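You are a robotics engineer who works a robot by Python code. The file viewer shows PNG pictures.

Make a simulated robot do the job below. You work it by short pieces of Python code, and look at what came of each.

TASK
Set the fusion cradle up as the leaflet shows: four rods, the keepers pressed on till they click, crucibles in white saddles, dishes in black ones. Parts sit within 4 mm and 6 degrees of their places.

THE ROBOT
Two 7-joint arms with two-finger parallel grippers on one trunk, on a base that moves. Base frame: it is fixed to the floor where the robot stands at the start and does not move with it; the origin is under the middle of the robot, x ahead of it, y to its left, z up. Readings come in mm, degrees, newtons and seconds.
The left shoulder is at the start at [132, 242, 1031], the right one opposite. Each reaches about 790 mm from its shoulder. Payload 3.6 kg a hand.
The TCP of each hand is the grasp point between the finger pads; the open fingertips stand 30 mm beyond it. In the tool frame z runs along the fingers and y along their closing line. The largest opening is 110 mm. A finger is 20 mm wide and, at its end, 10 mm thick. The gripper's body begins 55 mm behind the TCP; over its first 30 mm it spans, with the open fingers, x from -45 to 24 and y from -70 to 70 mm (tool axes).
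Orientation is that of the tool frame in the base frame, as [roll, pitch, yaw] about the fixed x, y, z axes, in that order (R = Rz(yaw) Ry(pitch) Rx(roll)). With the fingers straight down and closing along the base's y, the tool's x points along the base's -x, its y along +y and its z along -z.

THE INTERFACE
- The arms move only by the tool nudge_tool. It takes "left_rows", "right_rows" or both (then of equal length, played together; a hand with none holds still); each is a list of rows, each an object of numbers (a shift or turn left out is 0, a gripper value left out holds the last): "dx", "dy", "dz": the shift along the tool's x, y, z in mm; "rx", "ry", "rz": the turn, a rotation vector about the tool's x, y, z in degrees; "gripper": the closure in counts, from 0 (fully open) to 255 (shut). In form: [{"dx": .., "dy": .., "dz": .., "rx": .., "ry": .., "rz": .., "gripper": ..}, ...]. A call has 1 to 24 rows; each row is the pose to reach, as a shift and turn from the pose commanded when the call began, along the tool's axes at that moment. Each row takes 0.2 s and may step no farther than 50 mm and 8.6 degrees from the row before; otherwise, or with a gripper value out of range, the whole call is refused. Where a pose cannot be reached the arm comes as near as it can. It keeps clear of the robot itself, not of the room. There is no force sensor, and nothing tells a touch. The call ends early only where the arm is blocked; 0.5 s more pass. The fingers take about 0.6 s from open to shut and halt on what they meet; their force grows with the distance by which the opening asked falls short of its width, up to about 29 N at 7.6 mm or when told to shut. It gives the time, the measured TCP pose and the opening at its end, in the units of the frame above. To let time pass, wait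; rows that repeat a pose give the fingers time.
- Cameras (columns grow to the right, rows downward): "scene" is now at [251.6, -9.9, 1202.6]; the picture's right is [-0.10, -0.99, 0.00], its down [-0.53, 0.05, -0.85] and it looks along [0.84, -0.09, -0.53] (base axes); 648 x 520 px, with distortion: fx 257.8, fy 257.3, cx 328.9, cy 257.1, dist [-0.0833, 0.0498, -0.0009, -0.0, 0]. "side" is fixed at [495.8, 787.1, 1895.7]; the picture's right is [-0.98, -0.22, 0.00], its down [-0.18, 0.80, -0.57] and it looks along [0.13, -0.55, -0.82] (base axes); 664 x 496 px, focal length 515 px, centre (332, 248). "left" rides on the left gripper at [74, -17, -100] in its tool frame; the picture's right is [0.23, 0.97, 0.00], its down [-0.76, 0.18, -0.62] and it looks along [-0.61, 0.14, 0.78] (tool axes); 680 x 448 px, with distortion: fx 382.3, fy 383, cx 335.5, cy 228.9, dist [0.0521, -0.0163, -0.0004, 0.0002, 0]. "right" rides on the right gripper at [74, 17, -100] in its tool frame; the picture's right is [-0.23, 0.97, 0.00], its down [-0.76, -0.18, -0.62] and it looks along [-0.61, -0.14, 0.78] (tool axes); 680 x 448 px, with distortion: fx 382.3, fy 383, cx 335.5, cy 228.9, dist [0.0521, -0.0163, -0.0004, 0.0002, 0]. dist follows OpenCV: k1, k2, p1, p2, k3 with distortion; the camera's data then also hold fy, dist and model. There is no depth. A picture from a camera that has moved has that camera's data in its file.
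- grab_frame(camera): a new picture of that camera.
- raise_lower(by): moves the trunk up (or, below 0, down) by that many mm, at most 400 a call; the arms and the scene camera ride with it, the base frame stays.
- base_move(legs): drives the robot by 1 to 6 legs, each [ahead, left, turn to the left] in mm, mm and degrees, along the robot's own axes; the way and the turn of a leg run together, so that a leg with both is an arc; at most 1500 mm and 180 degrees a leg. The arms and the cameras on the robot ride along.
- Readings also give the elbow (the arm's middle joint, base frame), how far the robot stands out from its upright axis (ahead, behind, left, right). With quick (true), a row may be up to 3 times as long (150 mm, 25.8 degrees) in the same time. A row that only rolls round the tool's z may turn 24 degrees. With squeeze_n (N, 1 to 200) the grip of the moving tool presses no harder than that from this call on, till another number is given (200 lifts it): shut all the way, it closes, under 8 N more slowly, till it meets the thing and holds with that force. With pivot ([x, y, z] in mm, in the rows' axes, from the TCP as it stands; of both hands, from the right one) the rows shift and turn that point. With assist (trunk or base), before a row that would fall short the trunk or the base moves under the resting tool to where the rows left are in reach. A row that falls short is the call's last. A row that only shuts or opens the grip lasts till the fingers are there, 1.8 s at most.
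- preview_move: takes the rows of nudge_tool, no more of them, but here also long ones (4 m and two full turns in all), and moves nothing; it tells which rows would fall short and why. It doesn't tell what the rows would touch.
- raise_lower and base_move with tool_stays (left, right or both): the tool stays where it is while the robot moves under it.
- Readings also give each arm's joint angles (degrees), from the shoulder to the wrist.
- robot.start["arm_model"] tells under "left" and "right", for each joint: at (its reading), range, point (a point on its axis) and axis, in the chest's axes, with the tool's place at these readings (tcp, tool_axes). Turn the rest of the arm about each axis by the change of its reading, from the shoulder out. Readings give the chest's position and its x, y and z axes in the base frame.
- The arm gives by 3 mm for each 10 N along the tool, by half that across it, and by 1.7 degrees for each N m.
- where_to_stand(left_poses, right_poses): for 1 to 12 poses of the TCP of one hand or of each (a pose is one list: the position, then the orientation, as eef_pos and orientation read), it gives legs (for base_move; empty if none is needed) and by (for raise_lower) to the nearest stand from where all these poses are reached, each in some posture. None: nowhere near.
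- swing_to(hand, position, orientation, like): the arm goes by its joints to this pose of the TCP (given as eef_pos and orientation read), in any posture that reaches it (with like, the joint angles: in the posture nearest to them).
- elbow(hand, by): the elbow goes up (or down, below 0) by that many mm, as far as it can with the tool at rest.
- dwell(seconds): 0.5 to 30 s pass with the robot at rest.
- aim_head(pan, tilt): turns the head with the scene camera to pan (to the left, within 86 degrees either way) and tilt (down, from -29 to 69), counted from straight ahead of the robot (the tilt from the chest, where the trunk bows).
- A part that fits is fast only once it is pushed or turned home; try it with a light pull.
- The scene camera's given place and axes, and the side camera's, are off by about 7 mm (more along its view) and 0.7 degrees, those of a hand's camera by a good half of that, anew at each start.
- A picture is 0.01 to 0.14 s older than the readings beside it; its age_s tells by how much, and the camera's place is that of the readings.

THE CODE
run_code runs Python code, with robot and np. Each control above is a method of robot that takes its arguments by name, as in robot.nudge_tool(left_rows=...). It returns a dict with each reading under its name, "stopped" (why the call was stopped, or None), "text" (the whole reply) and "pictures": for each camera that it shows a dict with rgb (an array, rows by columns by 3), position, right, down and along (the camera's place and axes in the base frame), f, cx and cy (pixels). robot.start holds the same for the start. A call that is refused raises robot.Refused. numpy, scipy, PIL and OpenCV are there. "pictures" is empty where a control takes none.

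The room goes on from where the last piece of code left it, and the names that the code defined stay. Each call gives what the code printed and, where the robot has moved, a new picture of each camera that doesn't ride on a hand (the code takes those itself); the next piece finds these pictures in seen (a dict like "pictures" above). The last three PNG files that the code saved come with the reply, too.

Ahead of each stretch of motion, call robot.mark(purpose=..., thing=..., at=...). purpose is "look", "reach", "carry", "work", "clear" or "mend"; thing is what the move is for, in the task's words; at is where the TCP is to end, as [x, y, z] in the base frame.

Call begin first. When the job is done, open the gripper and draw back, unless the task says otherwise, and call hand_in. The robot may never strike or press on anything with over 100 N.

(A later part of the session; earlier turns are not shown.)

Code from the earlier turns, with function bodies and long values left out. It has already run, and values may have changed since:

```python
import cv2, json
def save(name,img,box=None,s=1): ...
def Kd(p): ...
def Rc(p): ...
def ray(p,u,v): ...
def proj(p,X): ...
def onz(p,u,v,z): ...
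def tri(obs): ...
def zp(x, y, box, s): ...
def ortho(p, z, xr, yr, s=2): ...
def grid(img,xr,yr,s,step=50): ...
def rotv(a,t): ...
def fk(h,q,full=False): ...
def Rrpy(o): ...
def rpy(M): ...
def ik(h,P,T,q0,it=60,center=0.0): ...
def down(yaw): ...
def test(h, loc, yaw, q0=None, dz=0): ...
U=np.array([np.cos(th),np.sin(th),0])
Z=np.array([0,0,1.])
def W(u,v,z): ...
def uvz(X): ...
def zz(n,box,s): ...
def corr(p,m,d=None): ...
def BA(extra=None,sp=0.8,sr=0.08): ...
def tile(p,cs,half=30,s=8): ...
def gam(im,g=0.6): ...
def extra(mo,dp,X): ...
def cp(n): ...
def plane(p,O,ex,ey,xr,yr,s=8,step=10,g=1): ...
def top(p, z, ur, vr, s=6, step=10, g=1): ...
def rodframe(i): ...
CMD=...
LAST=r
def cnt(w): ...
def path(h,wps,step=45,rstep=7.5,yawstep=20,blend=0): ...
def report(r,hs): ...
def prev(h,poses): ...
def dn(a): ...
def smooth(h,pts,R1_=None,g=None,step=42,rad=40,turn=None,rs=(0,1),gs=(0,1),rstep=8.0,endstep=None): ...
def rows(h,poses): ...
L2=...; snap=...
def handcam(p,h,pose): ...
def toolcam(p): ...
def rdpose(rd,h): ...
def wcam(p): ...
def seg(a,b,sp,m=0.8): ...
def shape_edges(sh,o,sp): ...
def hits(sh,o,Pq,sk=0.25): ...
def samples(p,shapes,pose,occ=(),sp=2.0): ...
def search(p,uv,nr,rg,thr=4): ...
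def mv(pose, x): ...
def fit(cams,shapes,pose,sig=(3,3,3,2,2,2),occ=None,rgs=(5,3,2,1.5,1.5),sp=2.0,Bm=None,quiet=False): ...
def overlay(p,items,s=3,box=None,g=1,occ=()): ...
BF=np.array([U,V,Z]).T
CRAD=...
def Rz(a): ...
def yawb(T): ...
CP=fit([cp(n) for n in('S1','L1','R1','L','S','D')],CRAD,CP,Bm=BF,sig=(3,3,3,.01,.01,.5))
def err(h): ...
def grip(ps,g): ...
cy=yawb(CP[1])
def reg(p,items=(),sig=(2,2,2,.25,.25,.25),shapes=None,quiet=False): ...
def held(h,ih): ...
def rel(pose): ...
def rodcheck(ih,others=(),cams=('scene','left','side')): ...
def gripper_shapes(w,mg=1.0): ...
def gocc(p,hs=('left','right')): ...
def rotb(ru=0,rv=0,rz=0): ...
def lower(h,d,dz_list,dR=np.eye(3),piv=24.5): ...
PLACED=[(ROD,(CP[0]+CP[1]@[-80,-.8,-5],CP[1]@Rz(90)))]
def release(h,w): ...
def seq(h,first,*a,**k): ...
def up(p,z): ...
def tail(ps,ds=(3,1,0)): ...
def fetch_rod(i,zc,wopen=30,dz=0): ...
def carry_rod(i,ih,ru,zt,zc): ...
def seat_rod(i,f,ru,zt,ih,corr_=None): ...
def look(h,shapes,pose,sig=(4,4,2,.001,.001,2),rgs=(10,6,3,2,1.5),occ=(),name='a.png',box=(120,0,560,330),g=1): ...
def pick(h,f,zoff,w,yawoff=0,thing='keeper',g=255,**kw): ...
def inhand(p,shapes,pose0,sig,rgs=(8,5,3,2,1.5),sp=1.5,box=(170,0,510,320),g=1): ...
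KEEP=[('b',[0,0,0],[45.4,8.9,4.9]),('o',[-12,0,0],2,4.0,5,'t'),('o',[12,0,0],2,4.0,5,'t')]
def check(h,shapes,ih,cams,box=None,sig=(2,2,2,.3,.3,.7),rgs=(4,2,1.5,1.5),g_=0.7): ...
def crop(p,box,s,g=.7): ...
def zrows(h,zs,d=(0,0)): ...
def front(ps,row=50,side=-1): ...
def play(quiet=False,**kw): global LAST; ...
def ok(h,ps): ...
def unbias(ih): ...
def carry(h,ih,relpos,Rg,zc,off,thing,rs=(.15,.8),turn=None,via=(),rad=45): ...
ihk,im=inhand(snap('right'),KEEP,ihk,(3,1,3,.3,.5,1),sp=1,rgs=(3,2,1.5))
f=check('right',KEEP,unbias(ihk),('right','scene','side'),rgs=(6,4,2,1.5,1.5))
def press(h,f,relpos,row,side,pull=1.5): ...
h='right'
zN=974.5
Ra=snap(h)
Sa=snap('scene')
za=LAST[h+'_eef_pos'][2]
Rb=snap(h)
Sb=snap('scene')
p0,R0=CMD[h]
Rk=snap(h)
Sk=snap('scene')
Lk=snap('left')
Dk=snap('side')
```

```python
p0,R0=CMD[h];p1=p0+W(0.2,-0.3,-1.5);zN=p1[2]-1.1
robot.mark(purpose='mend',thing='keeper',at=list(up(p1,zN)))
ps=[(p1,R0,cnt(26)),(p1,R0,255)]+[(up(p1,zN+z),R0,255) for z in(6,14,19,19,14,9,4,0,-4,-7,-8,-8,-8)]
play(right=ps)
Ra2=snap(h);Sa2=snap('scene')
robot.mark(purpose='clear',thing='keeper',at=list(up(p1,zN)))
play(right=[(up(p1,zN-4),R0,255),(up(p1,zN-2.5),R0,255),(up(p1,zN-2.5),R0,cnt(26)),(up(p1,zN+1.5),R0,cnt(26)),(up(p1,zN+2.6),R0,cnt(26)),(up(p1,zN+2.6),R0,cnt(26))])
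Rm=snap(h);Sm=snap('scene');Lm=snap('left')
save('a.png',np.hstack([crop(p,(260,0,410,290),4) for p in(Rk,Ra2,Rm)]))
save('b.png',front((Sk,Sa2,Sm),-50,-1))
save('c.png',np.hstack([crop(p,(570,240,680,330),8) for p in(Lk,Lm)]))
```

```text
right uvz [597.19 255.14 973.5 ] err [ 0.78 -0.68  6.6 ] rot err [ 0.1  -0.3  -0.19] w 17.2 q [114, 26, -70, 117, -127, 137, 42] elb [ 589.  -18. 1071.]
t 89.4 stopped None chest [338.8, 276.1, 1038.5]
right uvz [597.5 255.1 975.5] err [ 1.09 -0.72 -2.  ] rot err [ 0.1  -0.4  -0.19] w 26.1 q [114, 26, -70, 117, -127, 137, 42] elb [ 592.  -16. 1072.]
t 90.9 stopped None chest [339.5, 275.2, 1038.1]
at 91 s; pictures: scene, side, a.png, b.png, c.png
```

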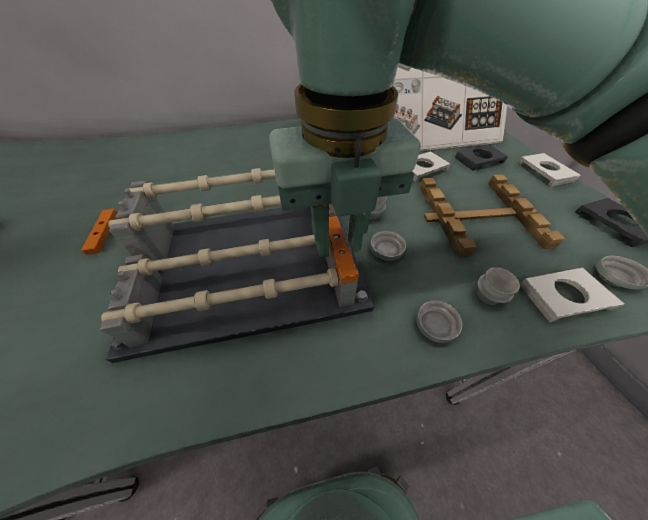

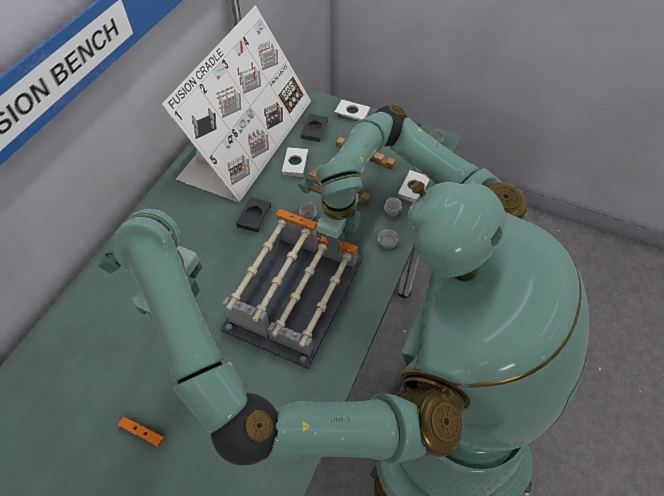

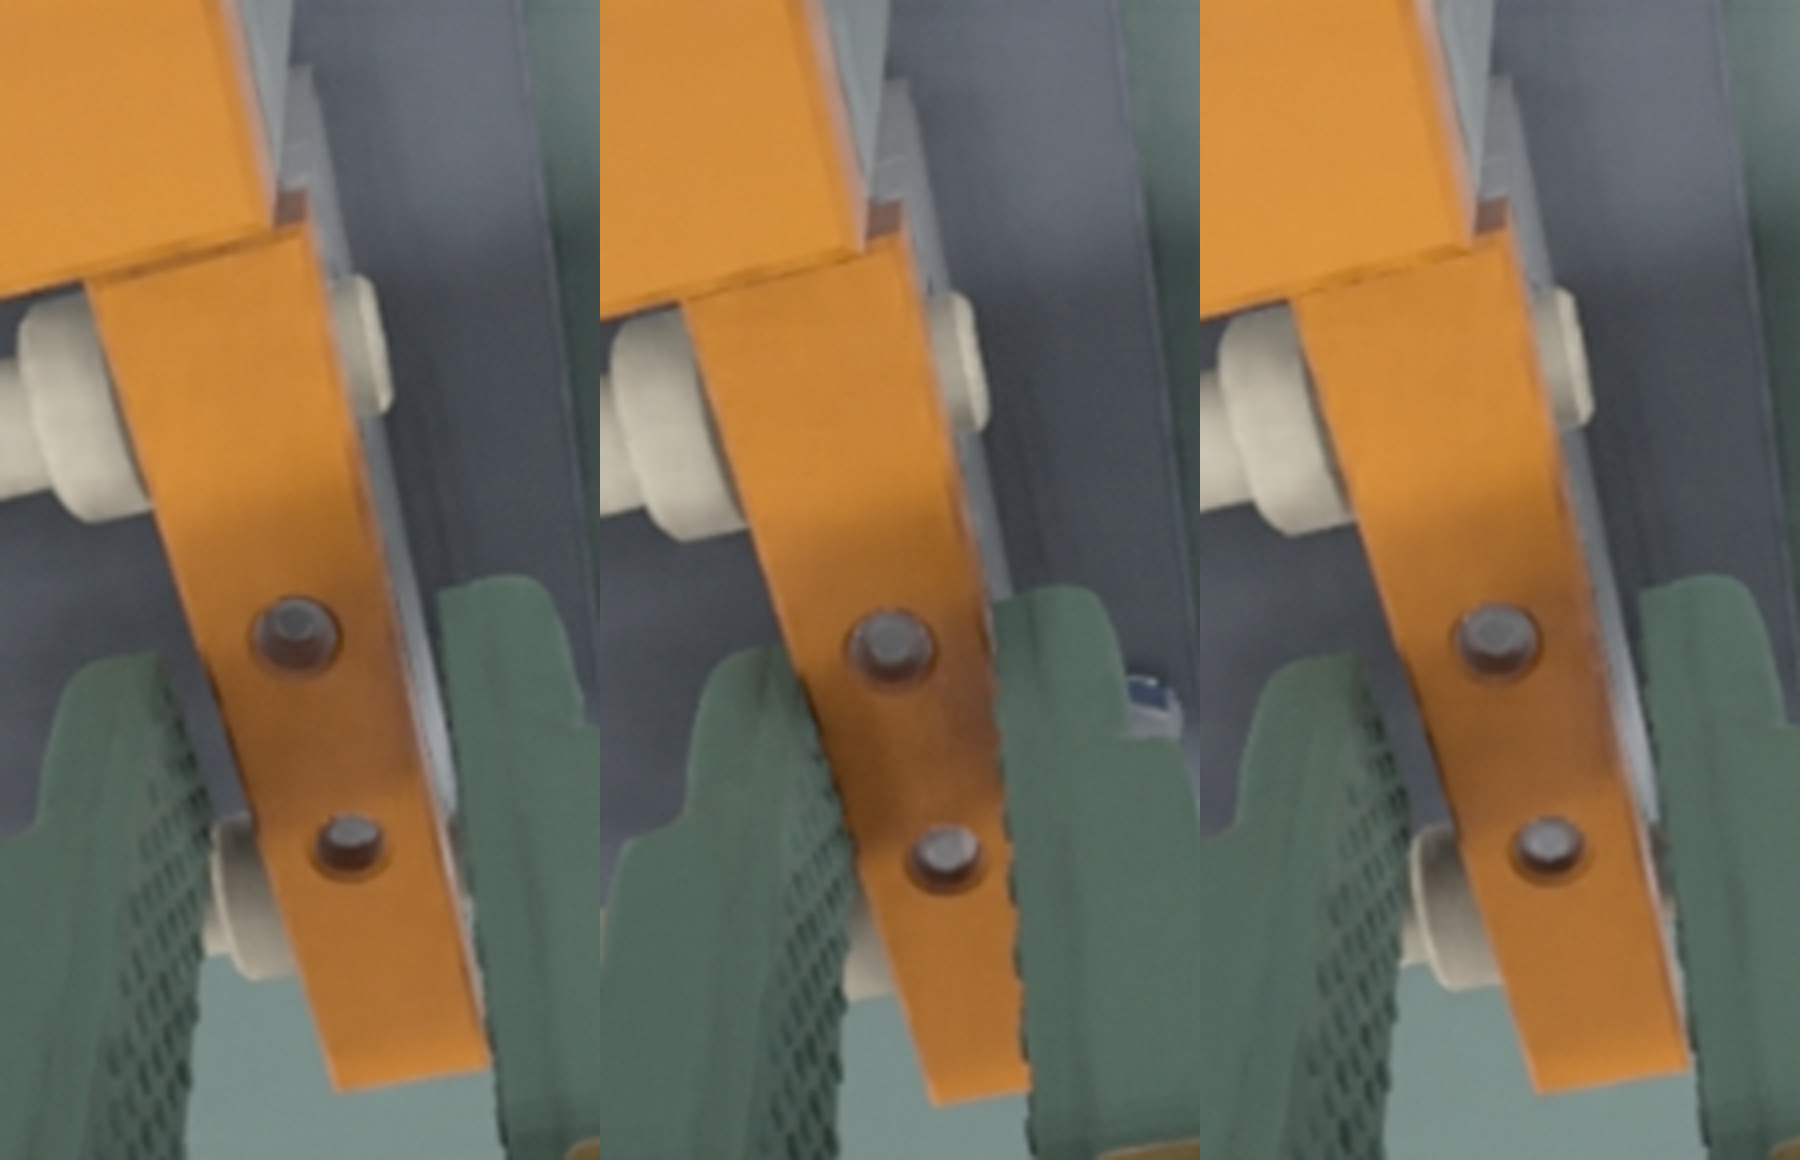

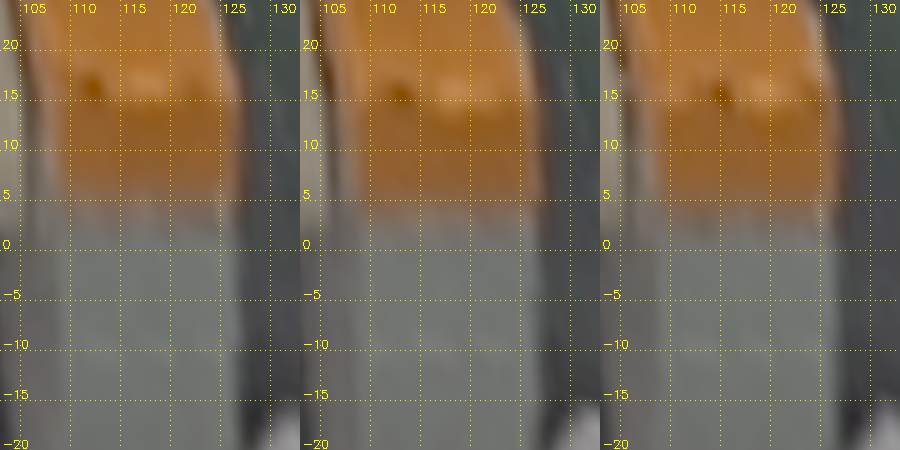

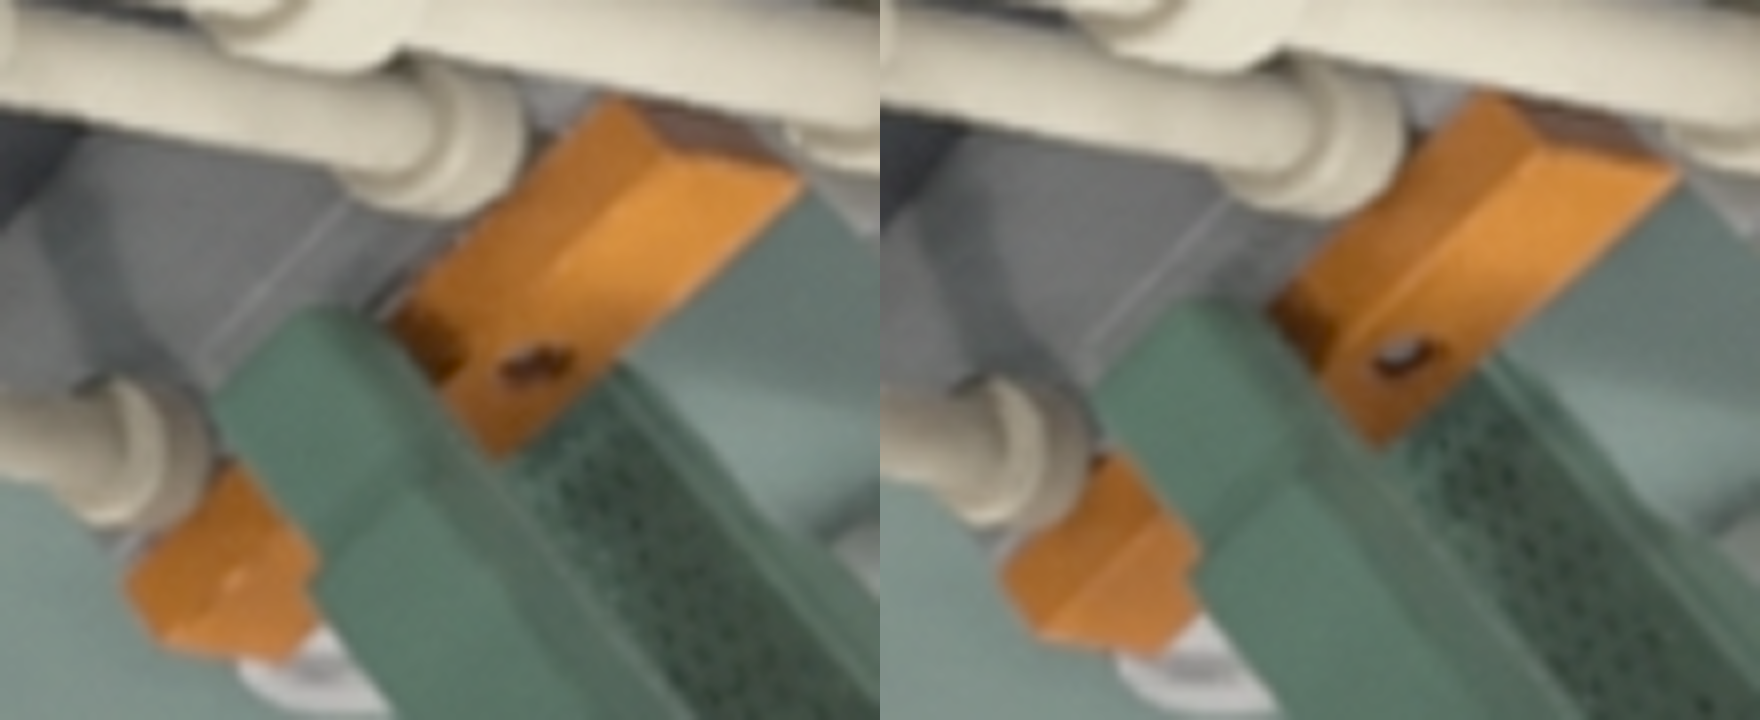

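```python
p0,R0=CMD[h];p1=p0+W(0,0.4,-3)
robot.mark(purpose='work',thing='keeper',at=list(p1+Z*3.5))
play(right=[(p1,R0,cnt(24)),(p1,R0,255)],squeeze_n=1.5)
Rn=snap(h)
iha,im=inhand(Rn,KEEP,ihk,(3,1,3,.3,.5,1),sp=1,rgs=(8,5,3,2,1.5))
play(right=[(p1+Z*z,R0,255) for z in(1.5,3.5,3.5,3.5)])
Ro=snap(h);So=snap('scene');Lo=snap('left')
ihb,im=inhand(Ro,KEEP,ihk,(3,1,3,.3,.5,1),sp=1,rgs=(8,5,3,2,1.5))
save('a.png',np.hstack([crop(p,(260,0,410,290),4) for p in(Rm,Rn,Ro)]))
save('c.png',np.hstack([crop(p,(570,240,680,330),8) for p in(Lm,Lo)]))
```

```text
right uvz [597.23 255.96 971.8 ] err [ 0.82 -0.25 -2.7 ] rot err [-0.3  -0.2  -0.09] w 17.5 q [114, 25, -70, 117, -127, 137, 42] elb [ 591.  -20. 1072.]
t 92.5 stopped None chest [339.3, 274.8, 1038.1]
 fit dx [ 0.16  0.02  0.29  0.05  0.   -0.08] sd [0.32 0.13 0.61 0.29 0.4  0.16] n 244 med 0.38
 in hand [-0.11  0.03 25.11] [ 0.05  0.   -0.08]
right uvz [597.04 256.43 975.  ] err [ 0.63  0.22 -3.  ] rot err [-0.1  -0.2  -0.09] w 18.1 q [114, 25, -70, 117, -126, 137, 42] elb [ 589.  -18. 1072.]
t 93.4 stopped None chest [339.4, 275.3, 1038.1]
 fit dx [-0.99 -0.18  1.29  0.04  0.21  0.03] sd [0.29 0.12 0.57 0.29 0.4  0.18] n 243 med 0.40
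 in hand [-1.26 -0.16 26.11] [0.04 0.21 0.03]
at 93 s; pictures: scene, side, a.png, c.png
```

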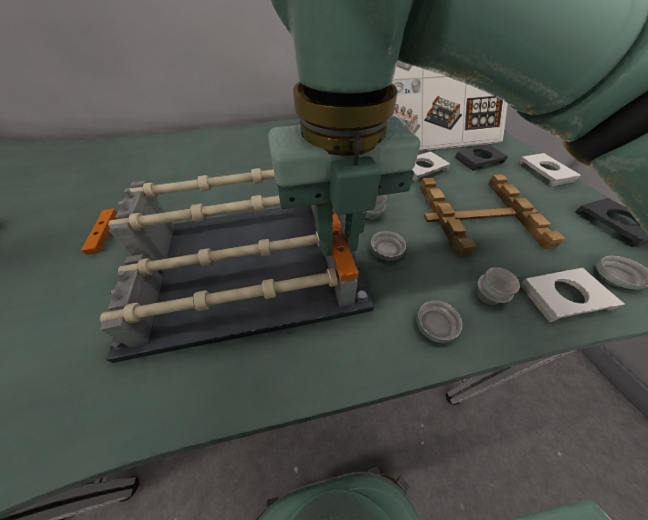

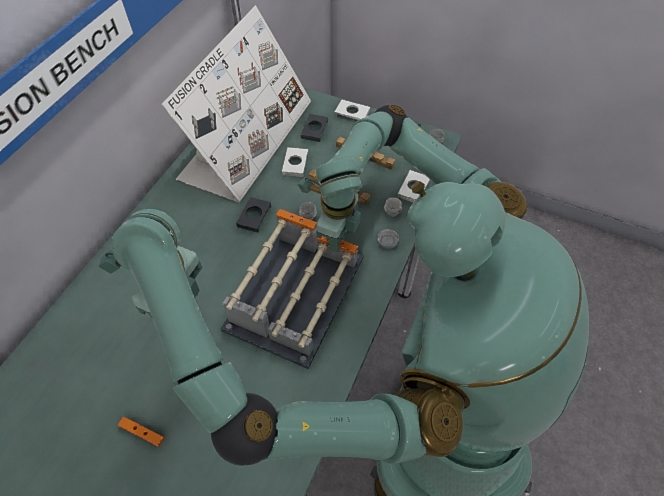

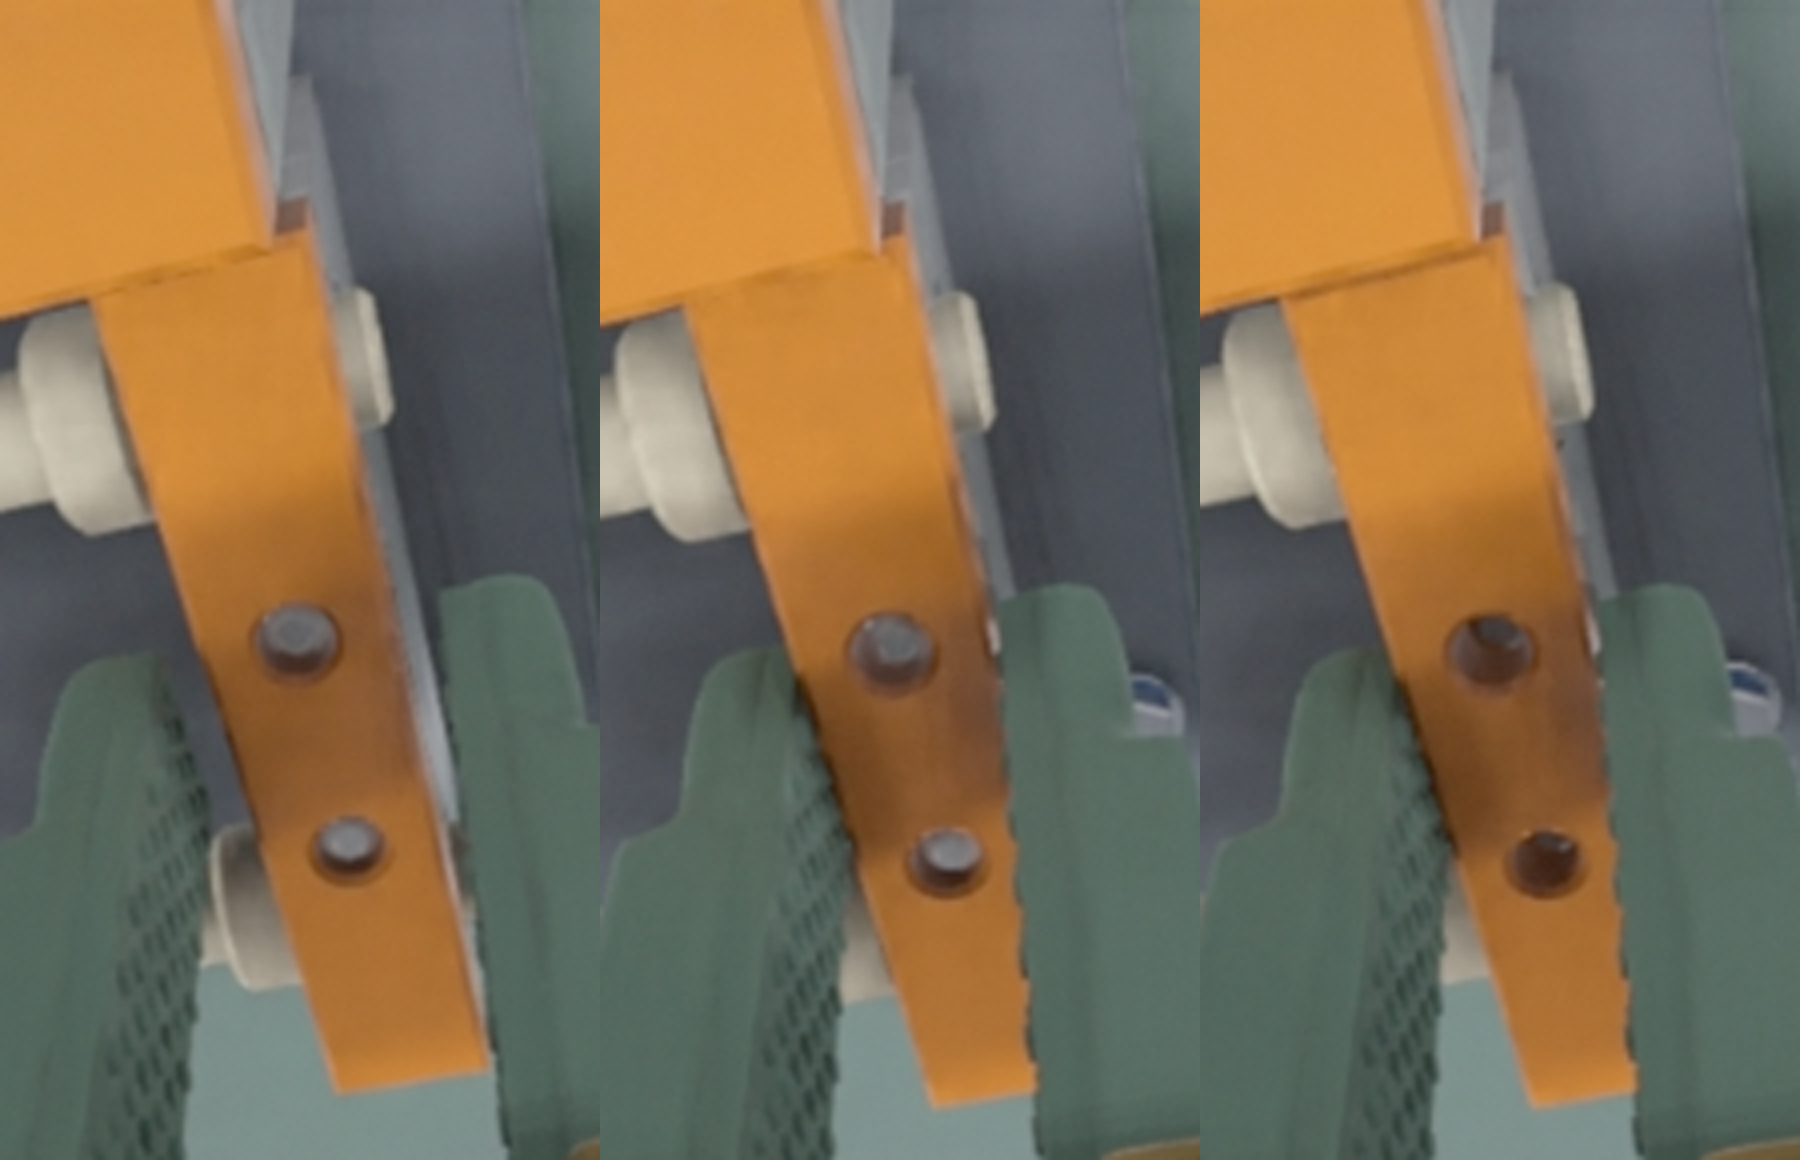

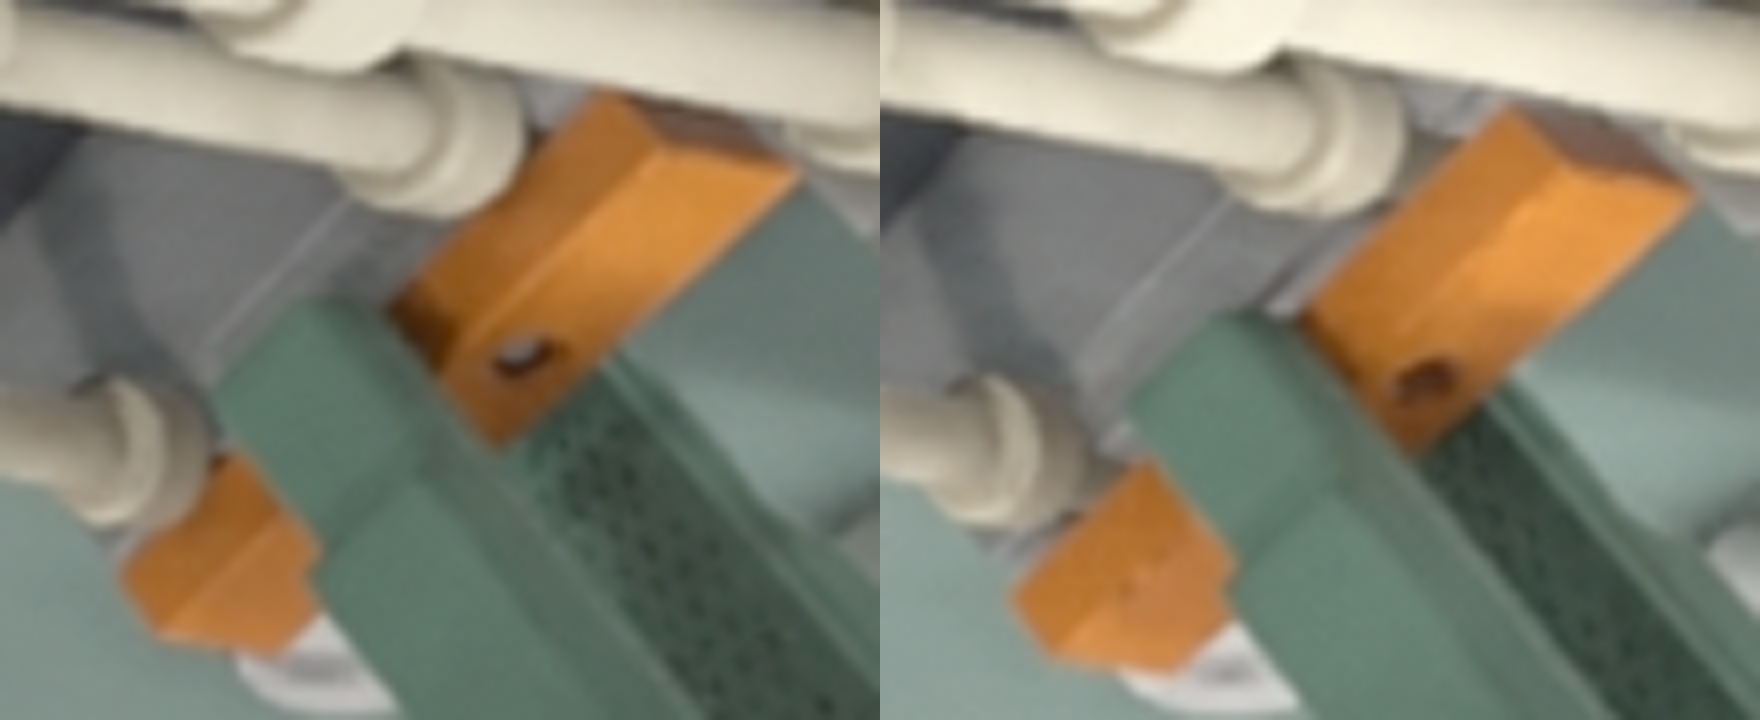

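```python
ims=[]
KS1=(KEEP,(CP[0]+CP[1]@[-50,-118,7.5],CP[1]))
for p in(L2,Lk,Lm,Lo):
    q=reg(p,(PLACED+[KS1]) if p is not L2 else [],quiet=True)
    ims.append(plane(q,CP[0]+CP[1]@[0,-109,0],CP[1][:,0],Z,(-105,5),(-16,22),10,step=5,g=.7))
save('a.png',np.vstack(ims))
```

```text
at 93 s; pictures: a.png
```

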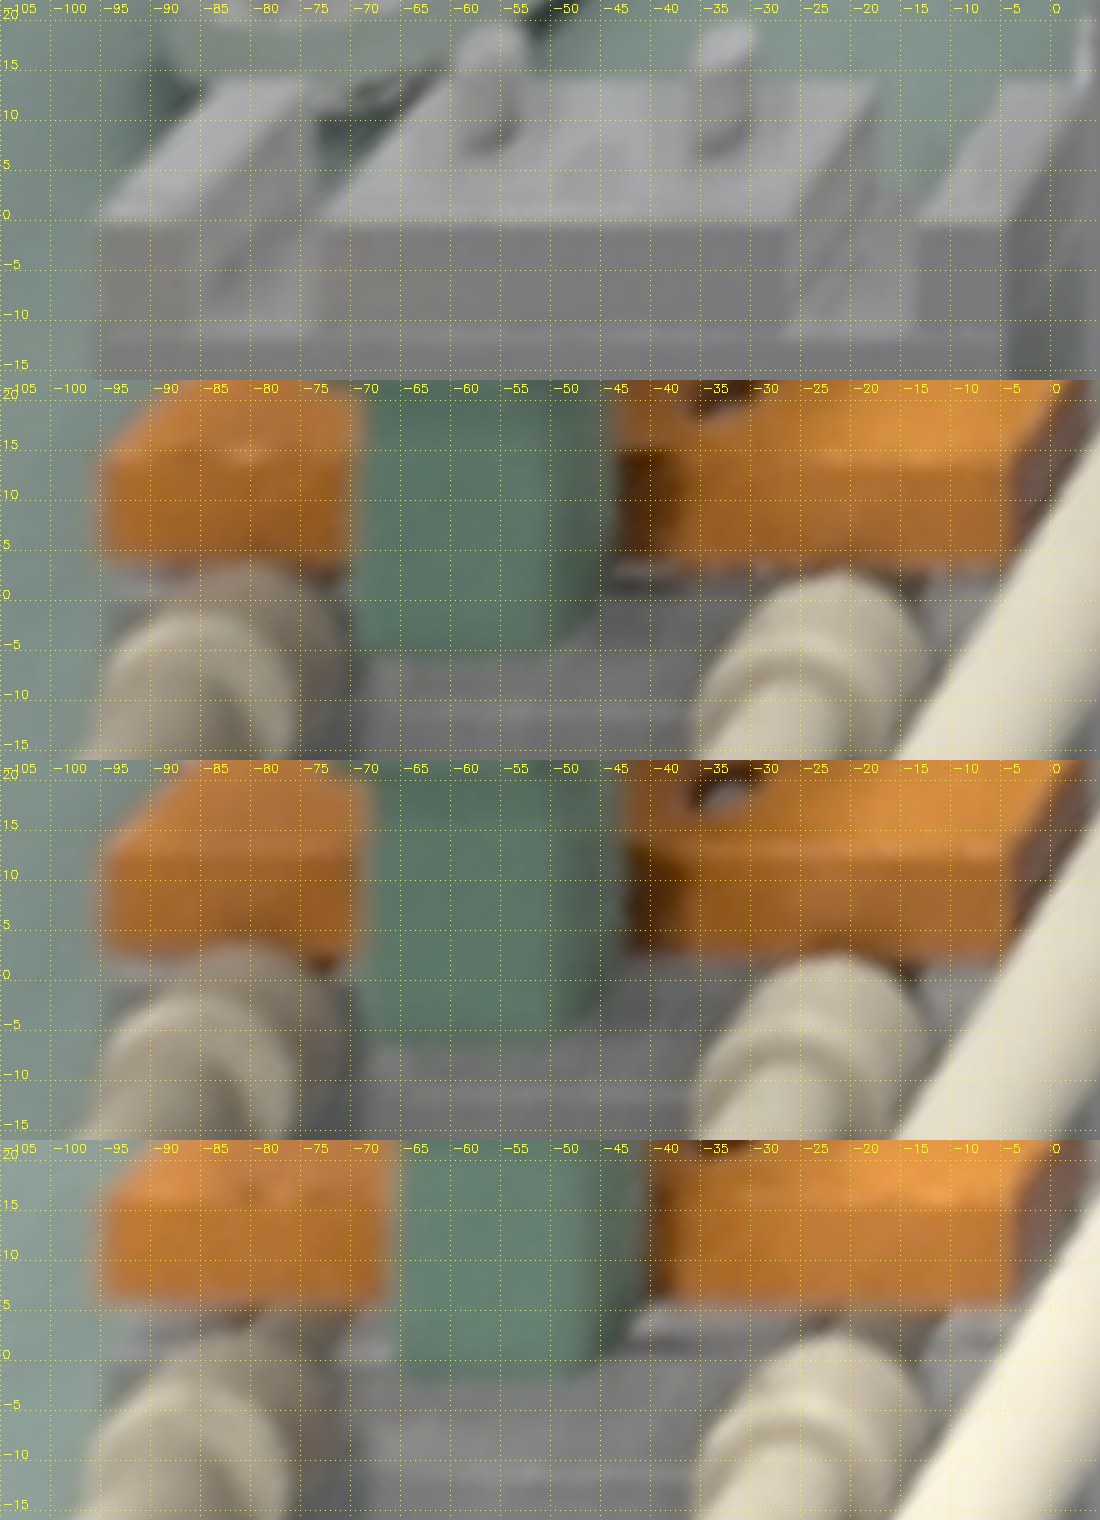

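```python
p0,R0=CMD[h];p1=p0+W(0.2,-0.6,0);zN=974.6
robot.mark(purpose='mend',thing='keeper',at=list(up(p1,zN)))
ps=[(up(p1,p0[2]),R0,255)]+[(up(p1,zN+z),R0,255) for z in(9,15,19,19,14,9,4,0,-4,-8,-10.5,-10.5,-10.5,-10.5,-10.5,-10.5)]
play(right=ps,squeeze_n=200)
Rp=snap(h);za=LAST[h+'_eef_pos'][2]
iha,im=inhand(Rp,KEEP,ihk,(3,1,3,.3,.5,1),sp=1,rgs=(8,5,3,2,1.5))
def shift(pa,pb,box=(255,75,352,130)):
    # shift of the rod end and collar in the hand picture (the held keeper does not move in it)
    out=[]
    for b in((262,80,283,135),(345,70,360,112)):
        a=cv2.cvtColor(pa['rgb'],cv2.COLOR_RGB2GRAY).astype('f4');c=cv2.cvtColor(pb['rgb'],cv2.COLOR_RGB2GRAY).astype('f4')
        a=cv2.resize(a,None,fx=4,fy=4,interpolation=cv2.INTER_CUBIC);c=cv2.resize(c,None,fx=4,fy=4,interpolation=cv2.INTER_CUBIC)
        t=a[b[1]*4:b[3]*4,b[0]*4:b[2]*4];m=cv2.matchTemplate(c[b[1]*4-32:b[3]*4+32,b[0]*4-16:b[2]*4+16],t,cv2.TM_CCOEFF_NORMED)
        k=np.unravel_index(m.argmax(),m.shape);out.append((k[1]-16,k[0]-32))
    return [tuple(map(int,o)) for o in out]
robot.mark(purpose='work',thing='keeper',at=list(up(p1,zN+2)))
play(right=[(up(p1,zN+z),R0,255) for z in(-6,-2.5,-1,-1,-1)],quiet=True)
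Rq=snap(h);print(-1,LAST[h+'_eef_pos'][2],err(h),shift(Rp,Rq));pics=[Rq]
for z in(0,0.7,1.4,2.1,2.8,3.6,4.5):
    play(right=[(up(p1,zN+z),R0,255)]*3,quiet=True)
    Rr=snap(h);s=shift(Rq,Rr);pics.append(Rr);print(z,LAST[h+'_eef_pos'][2],uvz(err(h)),s,LAST['time'])
    if s[0][1]<-4 and s[1][1]<-3: break
save('a.png',np.hstack([crop(p,(260,40,380,240),4) for p in pics[-4:]]))
```

```text
right uvz [596.52 255.41 972.4 ] err [-0.09 -0.2   8.3 ] rot err [ 0.1  -0.4  -0.29] w 17.3 q [114, 26, -70, 117, -126, 136, 43] elb [ 587.  -22. 1070.]
t 96.9 stopped None chest [338.9, 275.6, 1038.0]
 fit dx [ 0.37  0.02 -0.08  0.05 -0.04 -0.19] sd [0.31 0.13 0.59 0.29 0.39 0.16] n 246 med 0.35
 in hand [ 0.09  0.04 24.74] [ 0.05 -0.04 -0.19]
-1 972.4 [-0.02 -0.18 -1.2 ] [(0, 0), (0, 0)]
0 972.4 [ 0.01 -0.18 -2.2 ] [(0, 0), (0, 0)] 98.7
0.7 972.4 [ 0.01 -0.18 -2.9 ] [(0, 0), (0, 0)] 99.4
1.4 972.4 [ 0.01 -0.18 -3.6 ] [(0, 0), (0, 0)] 100.1
2.1 976.0 [ 0.82 -1.75 -0.7 ] [(-4, -11), (-7, -10)] 100.8
at 101 s; pictures: scene, side, a.png
```

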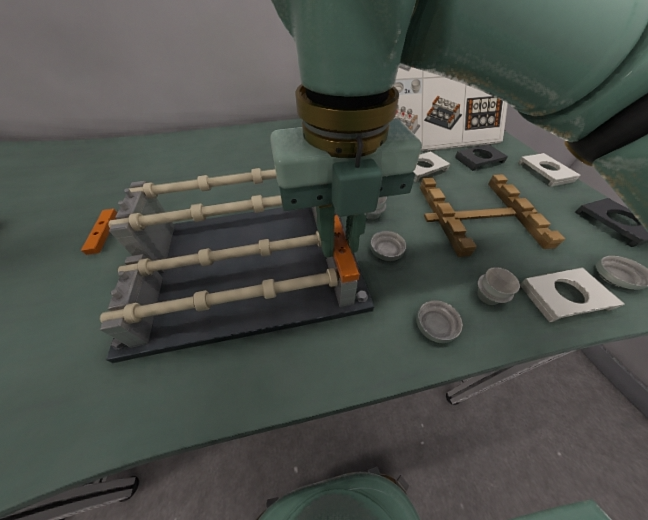

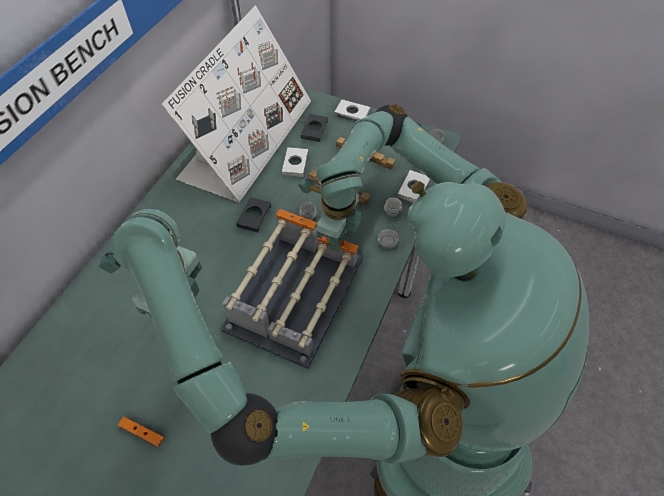

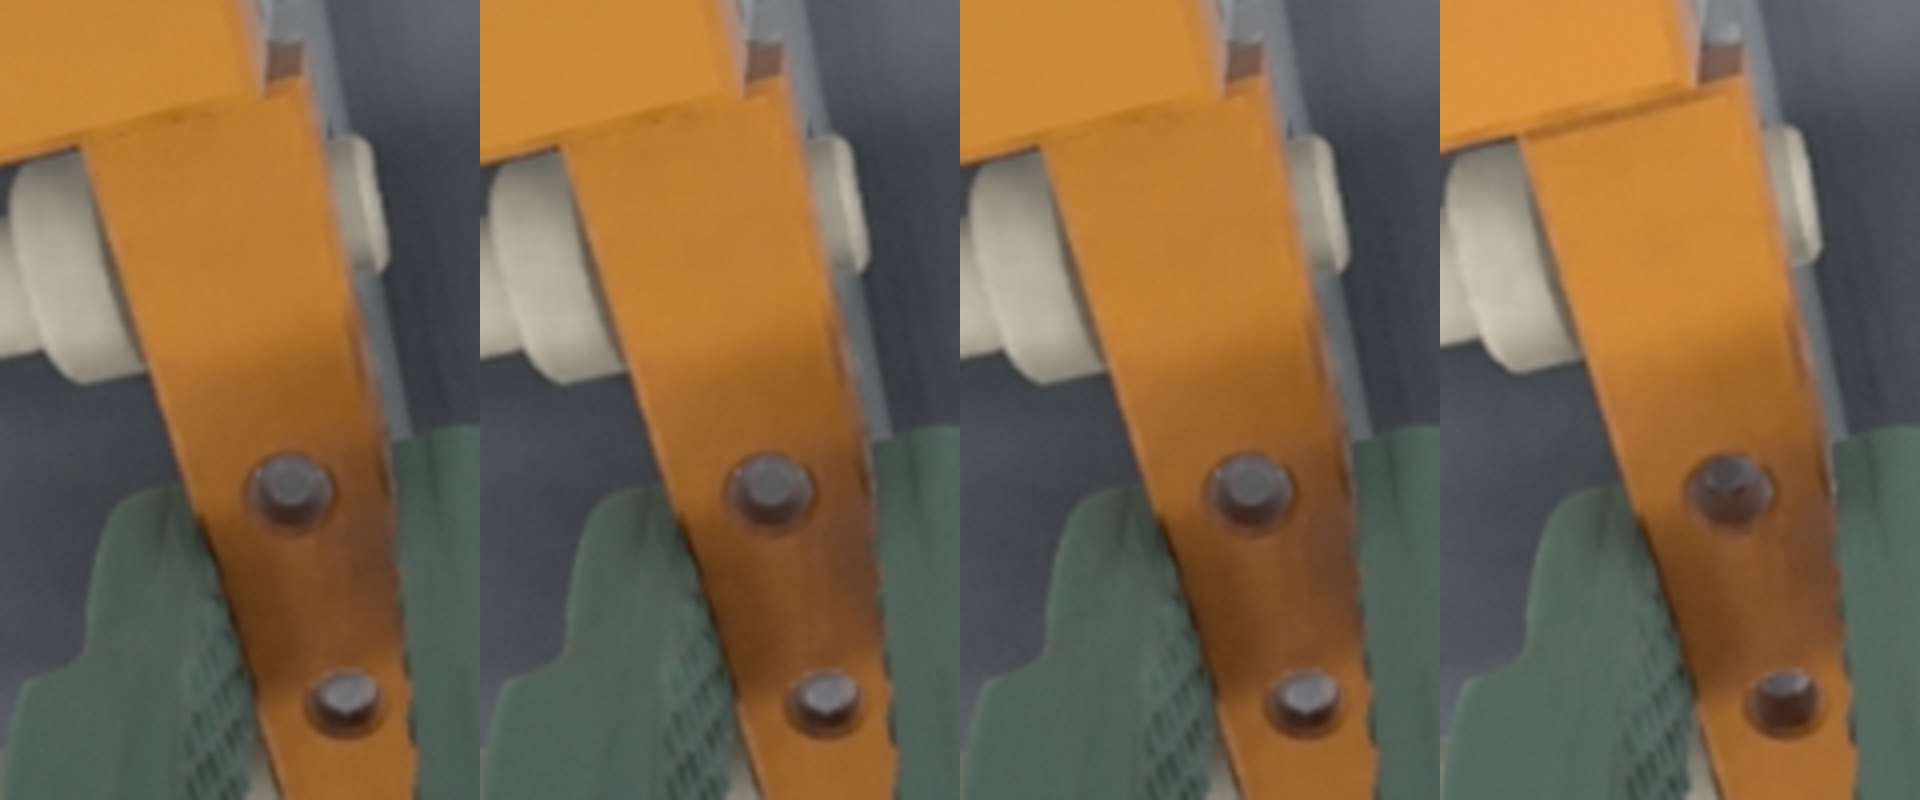

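```python
p0,R0=CMD[h];p1=p0+W(0,0.4,0);zN=974.6
robot.mark(purpose='mend',thing='keeper',at=list(up(p1,zN)))
play(right=[(up(p1,zN+z),R0,255) for z in(9,15,19,19,14,9,4,0,-4,-7,-7,-7)])
Rp=snap(h)
robot.mark(purpose='work',thing='keeper',at=list(up(p1,zN+.7)))
play(right=[(up(p1,zN+z),R0,255) for z in(-3,0,.7,.7,.7)])
Rq=snap(h);Lq=snap('left');print(shift(Rp,Rq))
save('a.png',np.hstack([crop(p,(260,40,380,240),4) for p in (Rk,Rp,Rq)]))
save('c.png',np.hstack([crop(p,(570,240,680,330),6) for p in(Lk,Lm,Lq)]))
```

```text
right uvz [596.37 255.18 972.5 ] err [-0.25 -0.83  4.9 ] rot err [ 0.1  -0.3  -0.19] w 17.3 q [114, 26, -71, 117, -126, 136, 43] elb [ 590.  -18. 1072.]
t 103.3 stopped None chest [337.0, 274.4, 1037.8]
right uvz [596.39 255.08 972.5 ] err [-0.23 -0.93 -2.8 ] rot err [ 0.1  -0.3  -0.09] w 17.3 q [114, 26, -71, 117, -126, 136, 43] elb [ 588.  -19. 1074.]
t 104.4 stopped None chest [340.1, 275.1, 1037.8]
[(0, 0), (0, 0)]
at 104 s; pictures: scene, side, a.png, c.png
```

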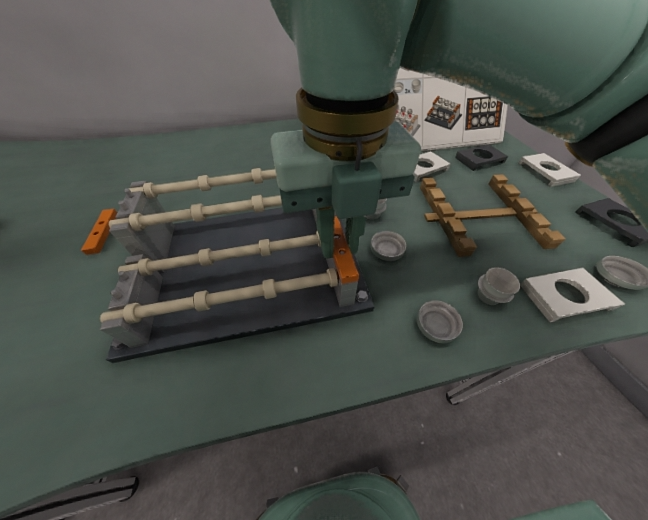

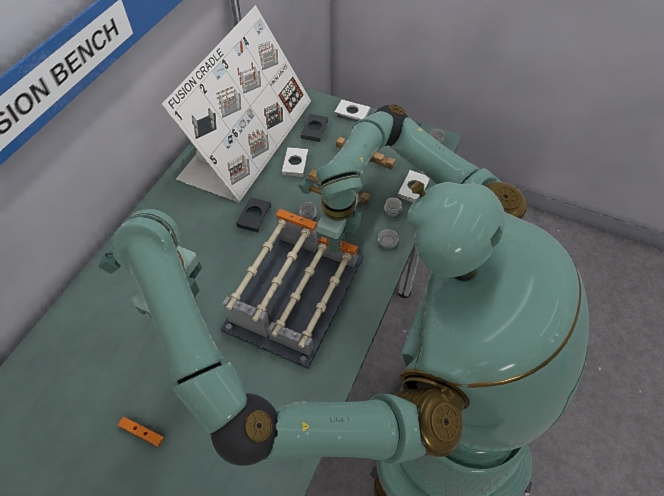

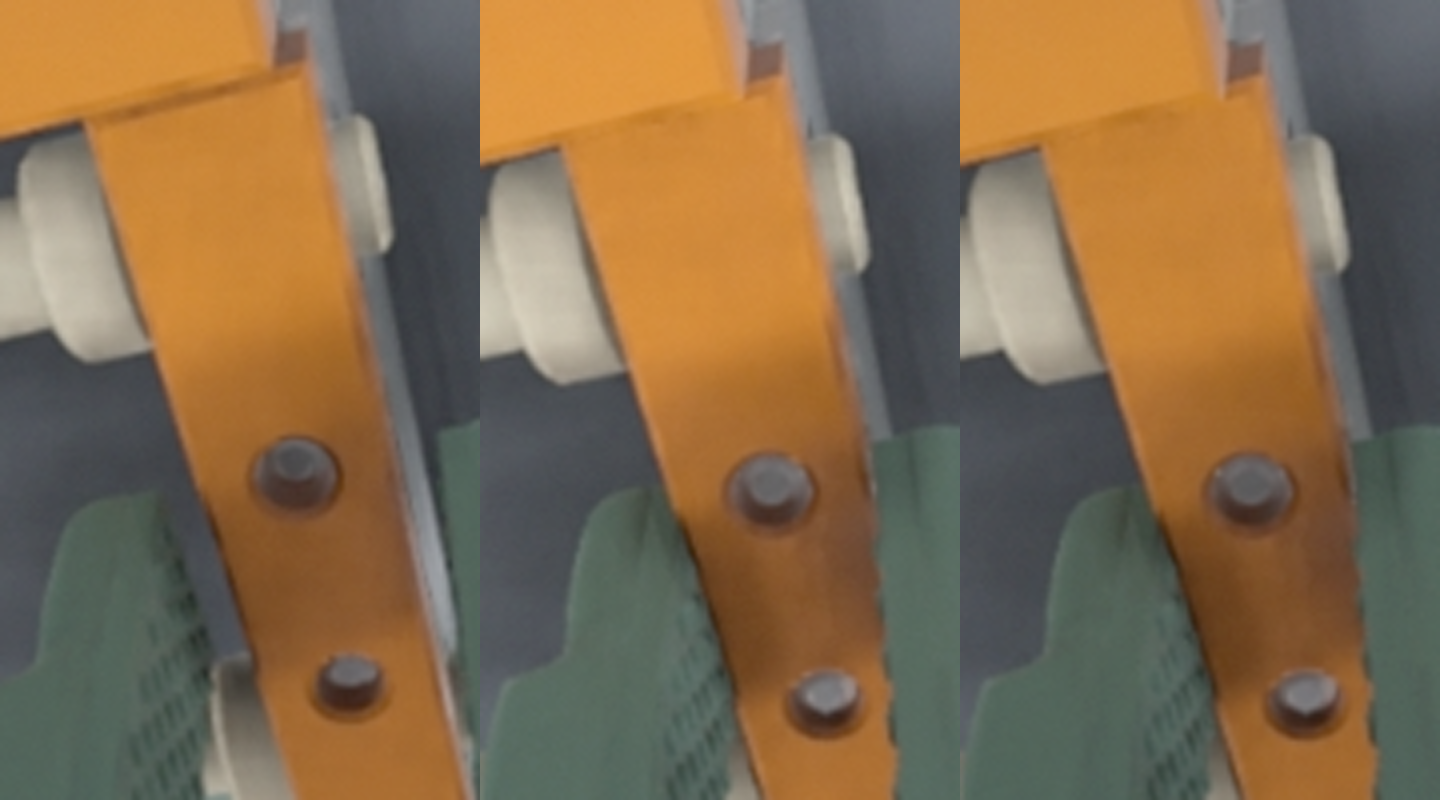

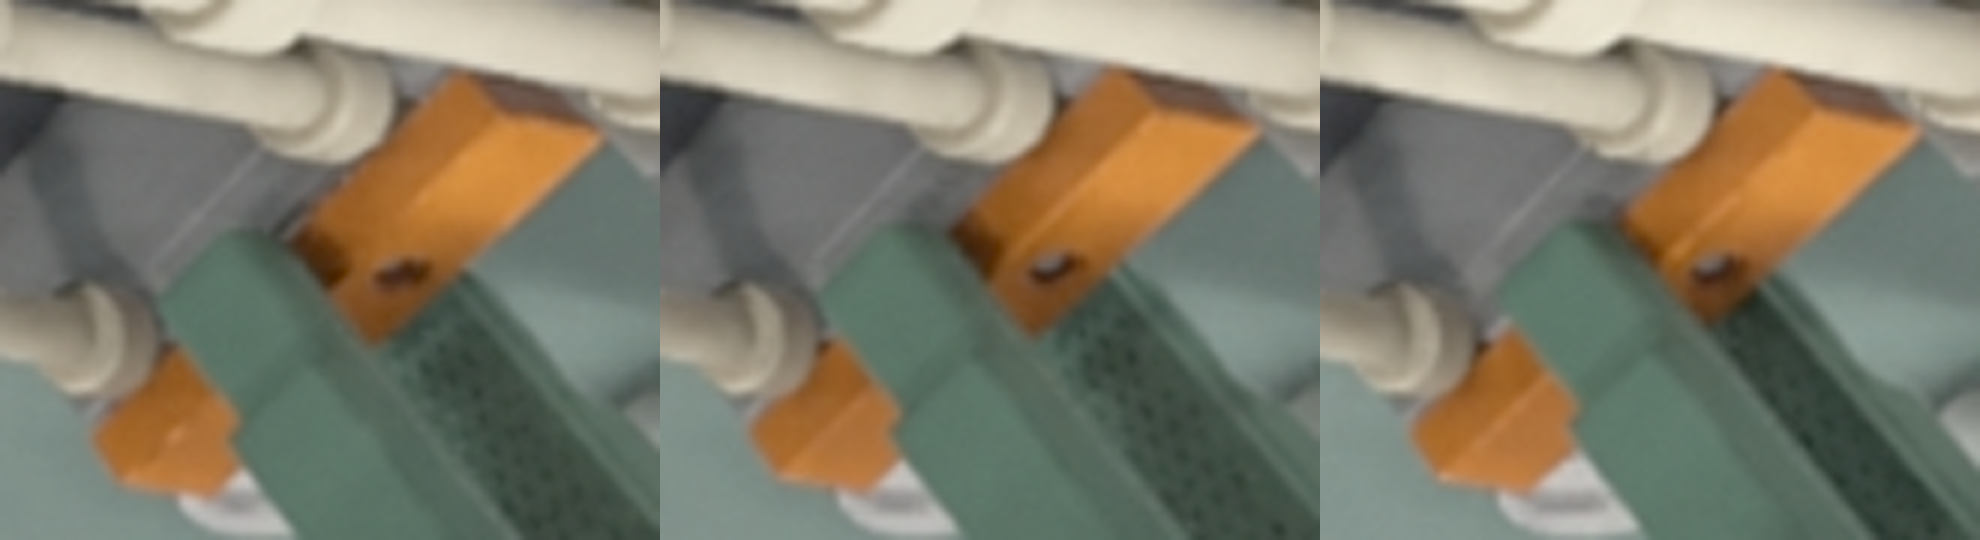

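```python
PLACED.append(KS1)
def SAD(L_=44,w=28,t=8,lt=7,lh=8,r=18.5):
    # origin: centre of the top face
    return [('b',[0,0,-t/2],[L_,w,t/2],'topv'),('o',[0,0,-1],2,r,1,'t')]+[('b',[s*(L_-lt/2),0,-t-lh/2],[lt/2,w,lh/2],'botv') for s in(-1,1)]
SP={'W1':(W(505.9,-26.2,894),Rz(-11+89.2)),'W2':(W(822.3,22.2,894),Rz(-11+107)),'W3':(W(761.8,-224.5,894),Rz(-11+5)),
    'B1':(W(602.5,-213.6,894),Rz(-11+10)),'B2':(W(831.3,-117.5,894),Rz(-11+100)),'B3':(W(836.8,222,894),Rz(-11+100))}
ims=[]
for k,ns in(('W1',('S','D','R','R1','S1')),('W2',('S','D','R1','S1')),('W3',('S','D','S1')),('B1',('S','D','R','R1')),('B2',('S','D','R1','S1')),('B3',('S','D','R1'))):
    sh=SAD(r=18.5 if k[0]=='W' else 21.5);cams=[cp(n) for n in ns]
    SP[k]=fit(cams,sh,SP[k],Bm=BF,sig=(4,4,2,.001,.001,5),occ=[[(CRAD,CP)]]*len(cams),rgs=(4,3,2,1.5,1.5));print(k,uvz(SP[k][0]),yawb(SP[k][1]))
    for q in(cams[1],cams[-1]):
        u,v=proj(q,SP[k][0]).astype(int);u=np.clip(u,50,q['rgb'].shape[1]-50);v=np.clip(v,40,q['rgb'].shape[0]-40)
        ims.append(overlay(q,[(sh,SP[k])],4,(u-50,v-40,u+50,v+40),g=.7))
save('b.png',np.vstack([np.hstack(ims[i:i+4]) for i in(0,4,8)]))
c,T=SP['W1'];s=T[:,1]*np.sign(-T[:,1]@U)
save('a.png',np.vstack([plane(cp(n),up(c,0)+s*28,T[:,0],Z,(-55,55),(872,902),10,step=5,g=.7) for n in('S','R')]+[plane(cp('R1'),c,T[:,0],T[:,1],(-55,55),(-35,35),10,step=5)]))
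```

```text
fit dx [-0.07  0.16  0.62  0.   -0.   -0.22] sd [0.16 0.17 0.25 0.   0.   0.25] n 1337 med 0.26
W1 [505.83 -26.04 894.62] 88.97931469016032
 fit dx [ 1.09 -0.66  1.11  0.   -0.    0.37] sd [0.49 0.33 0.43 0.   0.   0.48] n 1072 med 0.23
W2 [823.39  21.54 895.11] 107.37296393538793
 fit dx [ 0.27  0.52  1.58 -0.    0.   -2.36] sd [0.58 0.69 0.48 0.   0.   0.69] n 814 med 0.26
W3 [ 762.07 -223.98  895.58] 2.6440919510359606
 fit dx [ 1.4  -0.92  0.17  0.    0.   -3.62] sd [0.33 0.36 0.44 0.   0.   0.38] n 1047 med 0.28
B1 [ 603.9  -214.52  894.17] 6.382385248219066
 fit dx [ 0.65 -0.82  1.65  0.    0.   -0.5 ] sd [0.67 0.56 0.53 0.   0.   0.66] n 1035 med 0.33
B2 [ 831.95 -118.32  895.65] 99.50145683785513
 fit dx [ 0.85  0.46  0.98  0.    0.   -3.7 ] sd [0.56 0.34 0.53 0.   0.   0.67] n 697 med 0.29
B3 [837.65 222.46 894.98] 96.29816515113146
at 104 s; pictures: b.png, a.png
```

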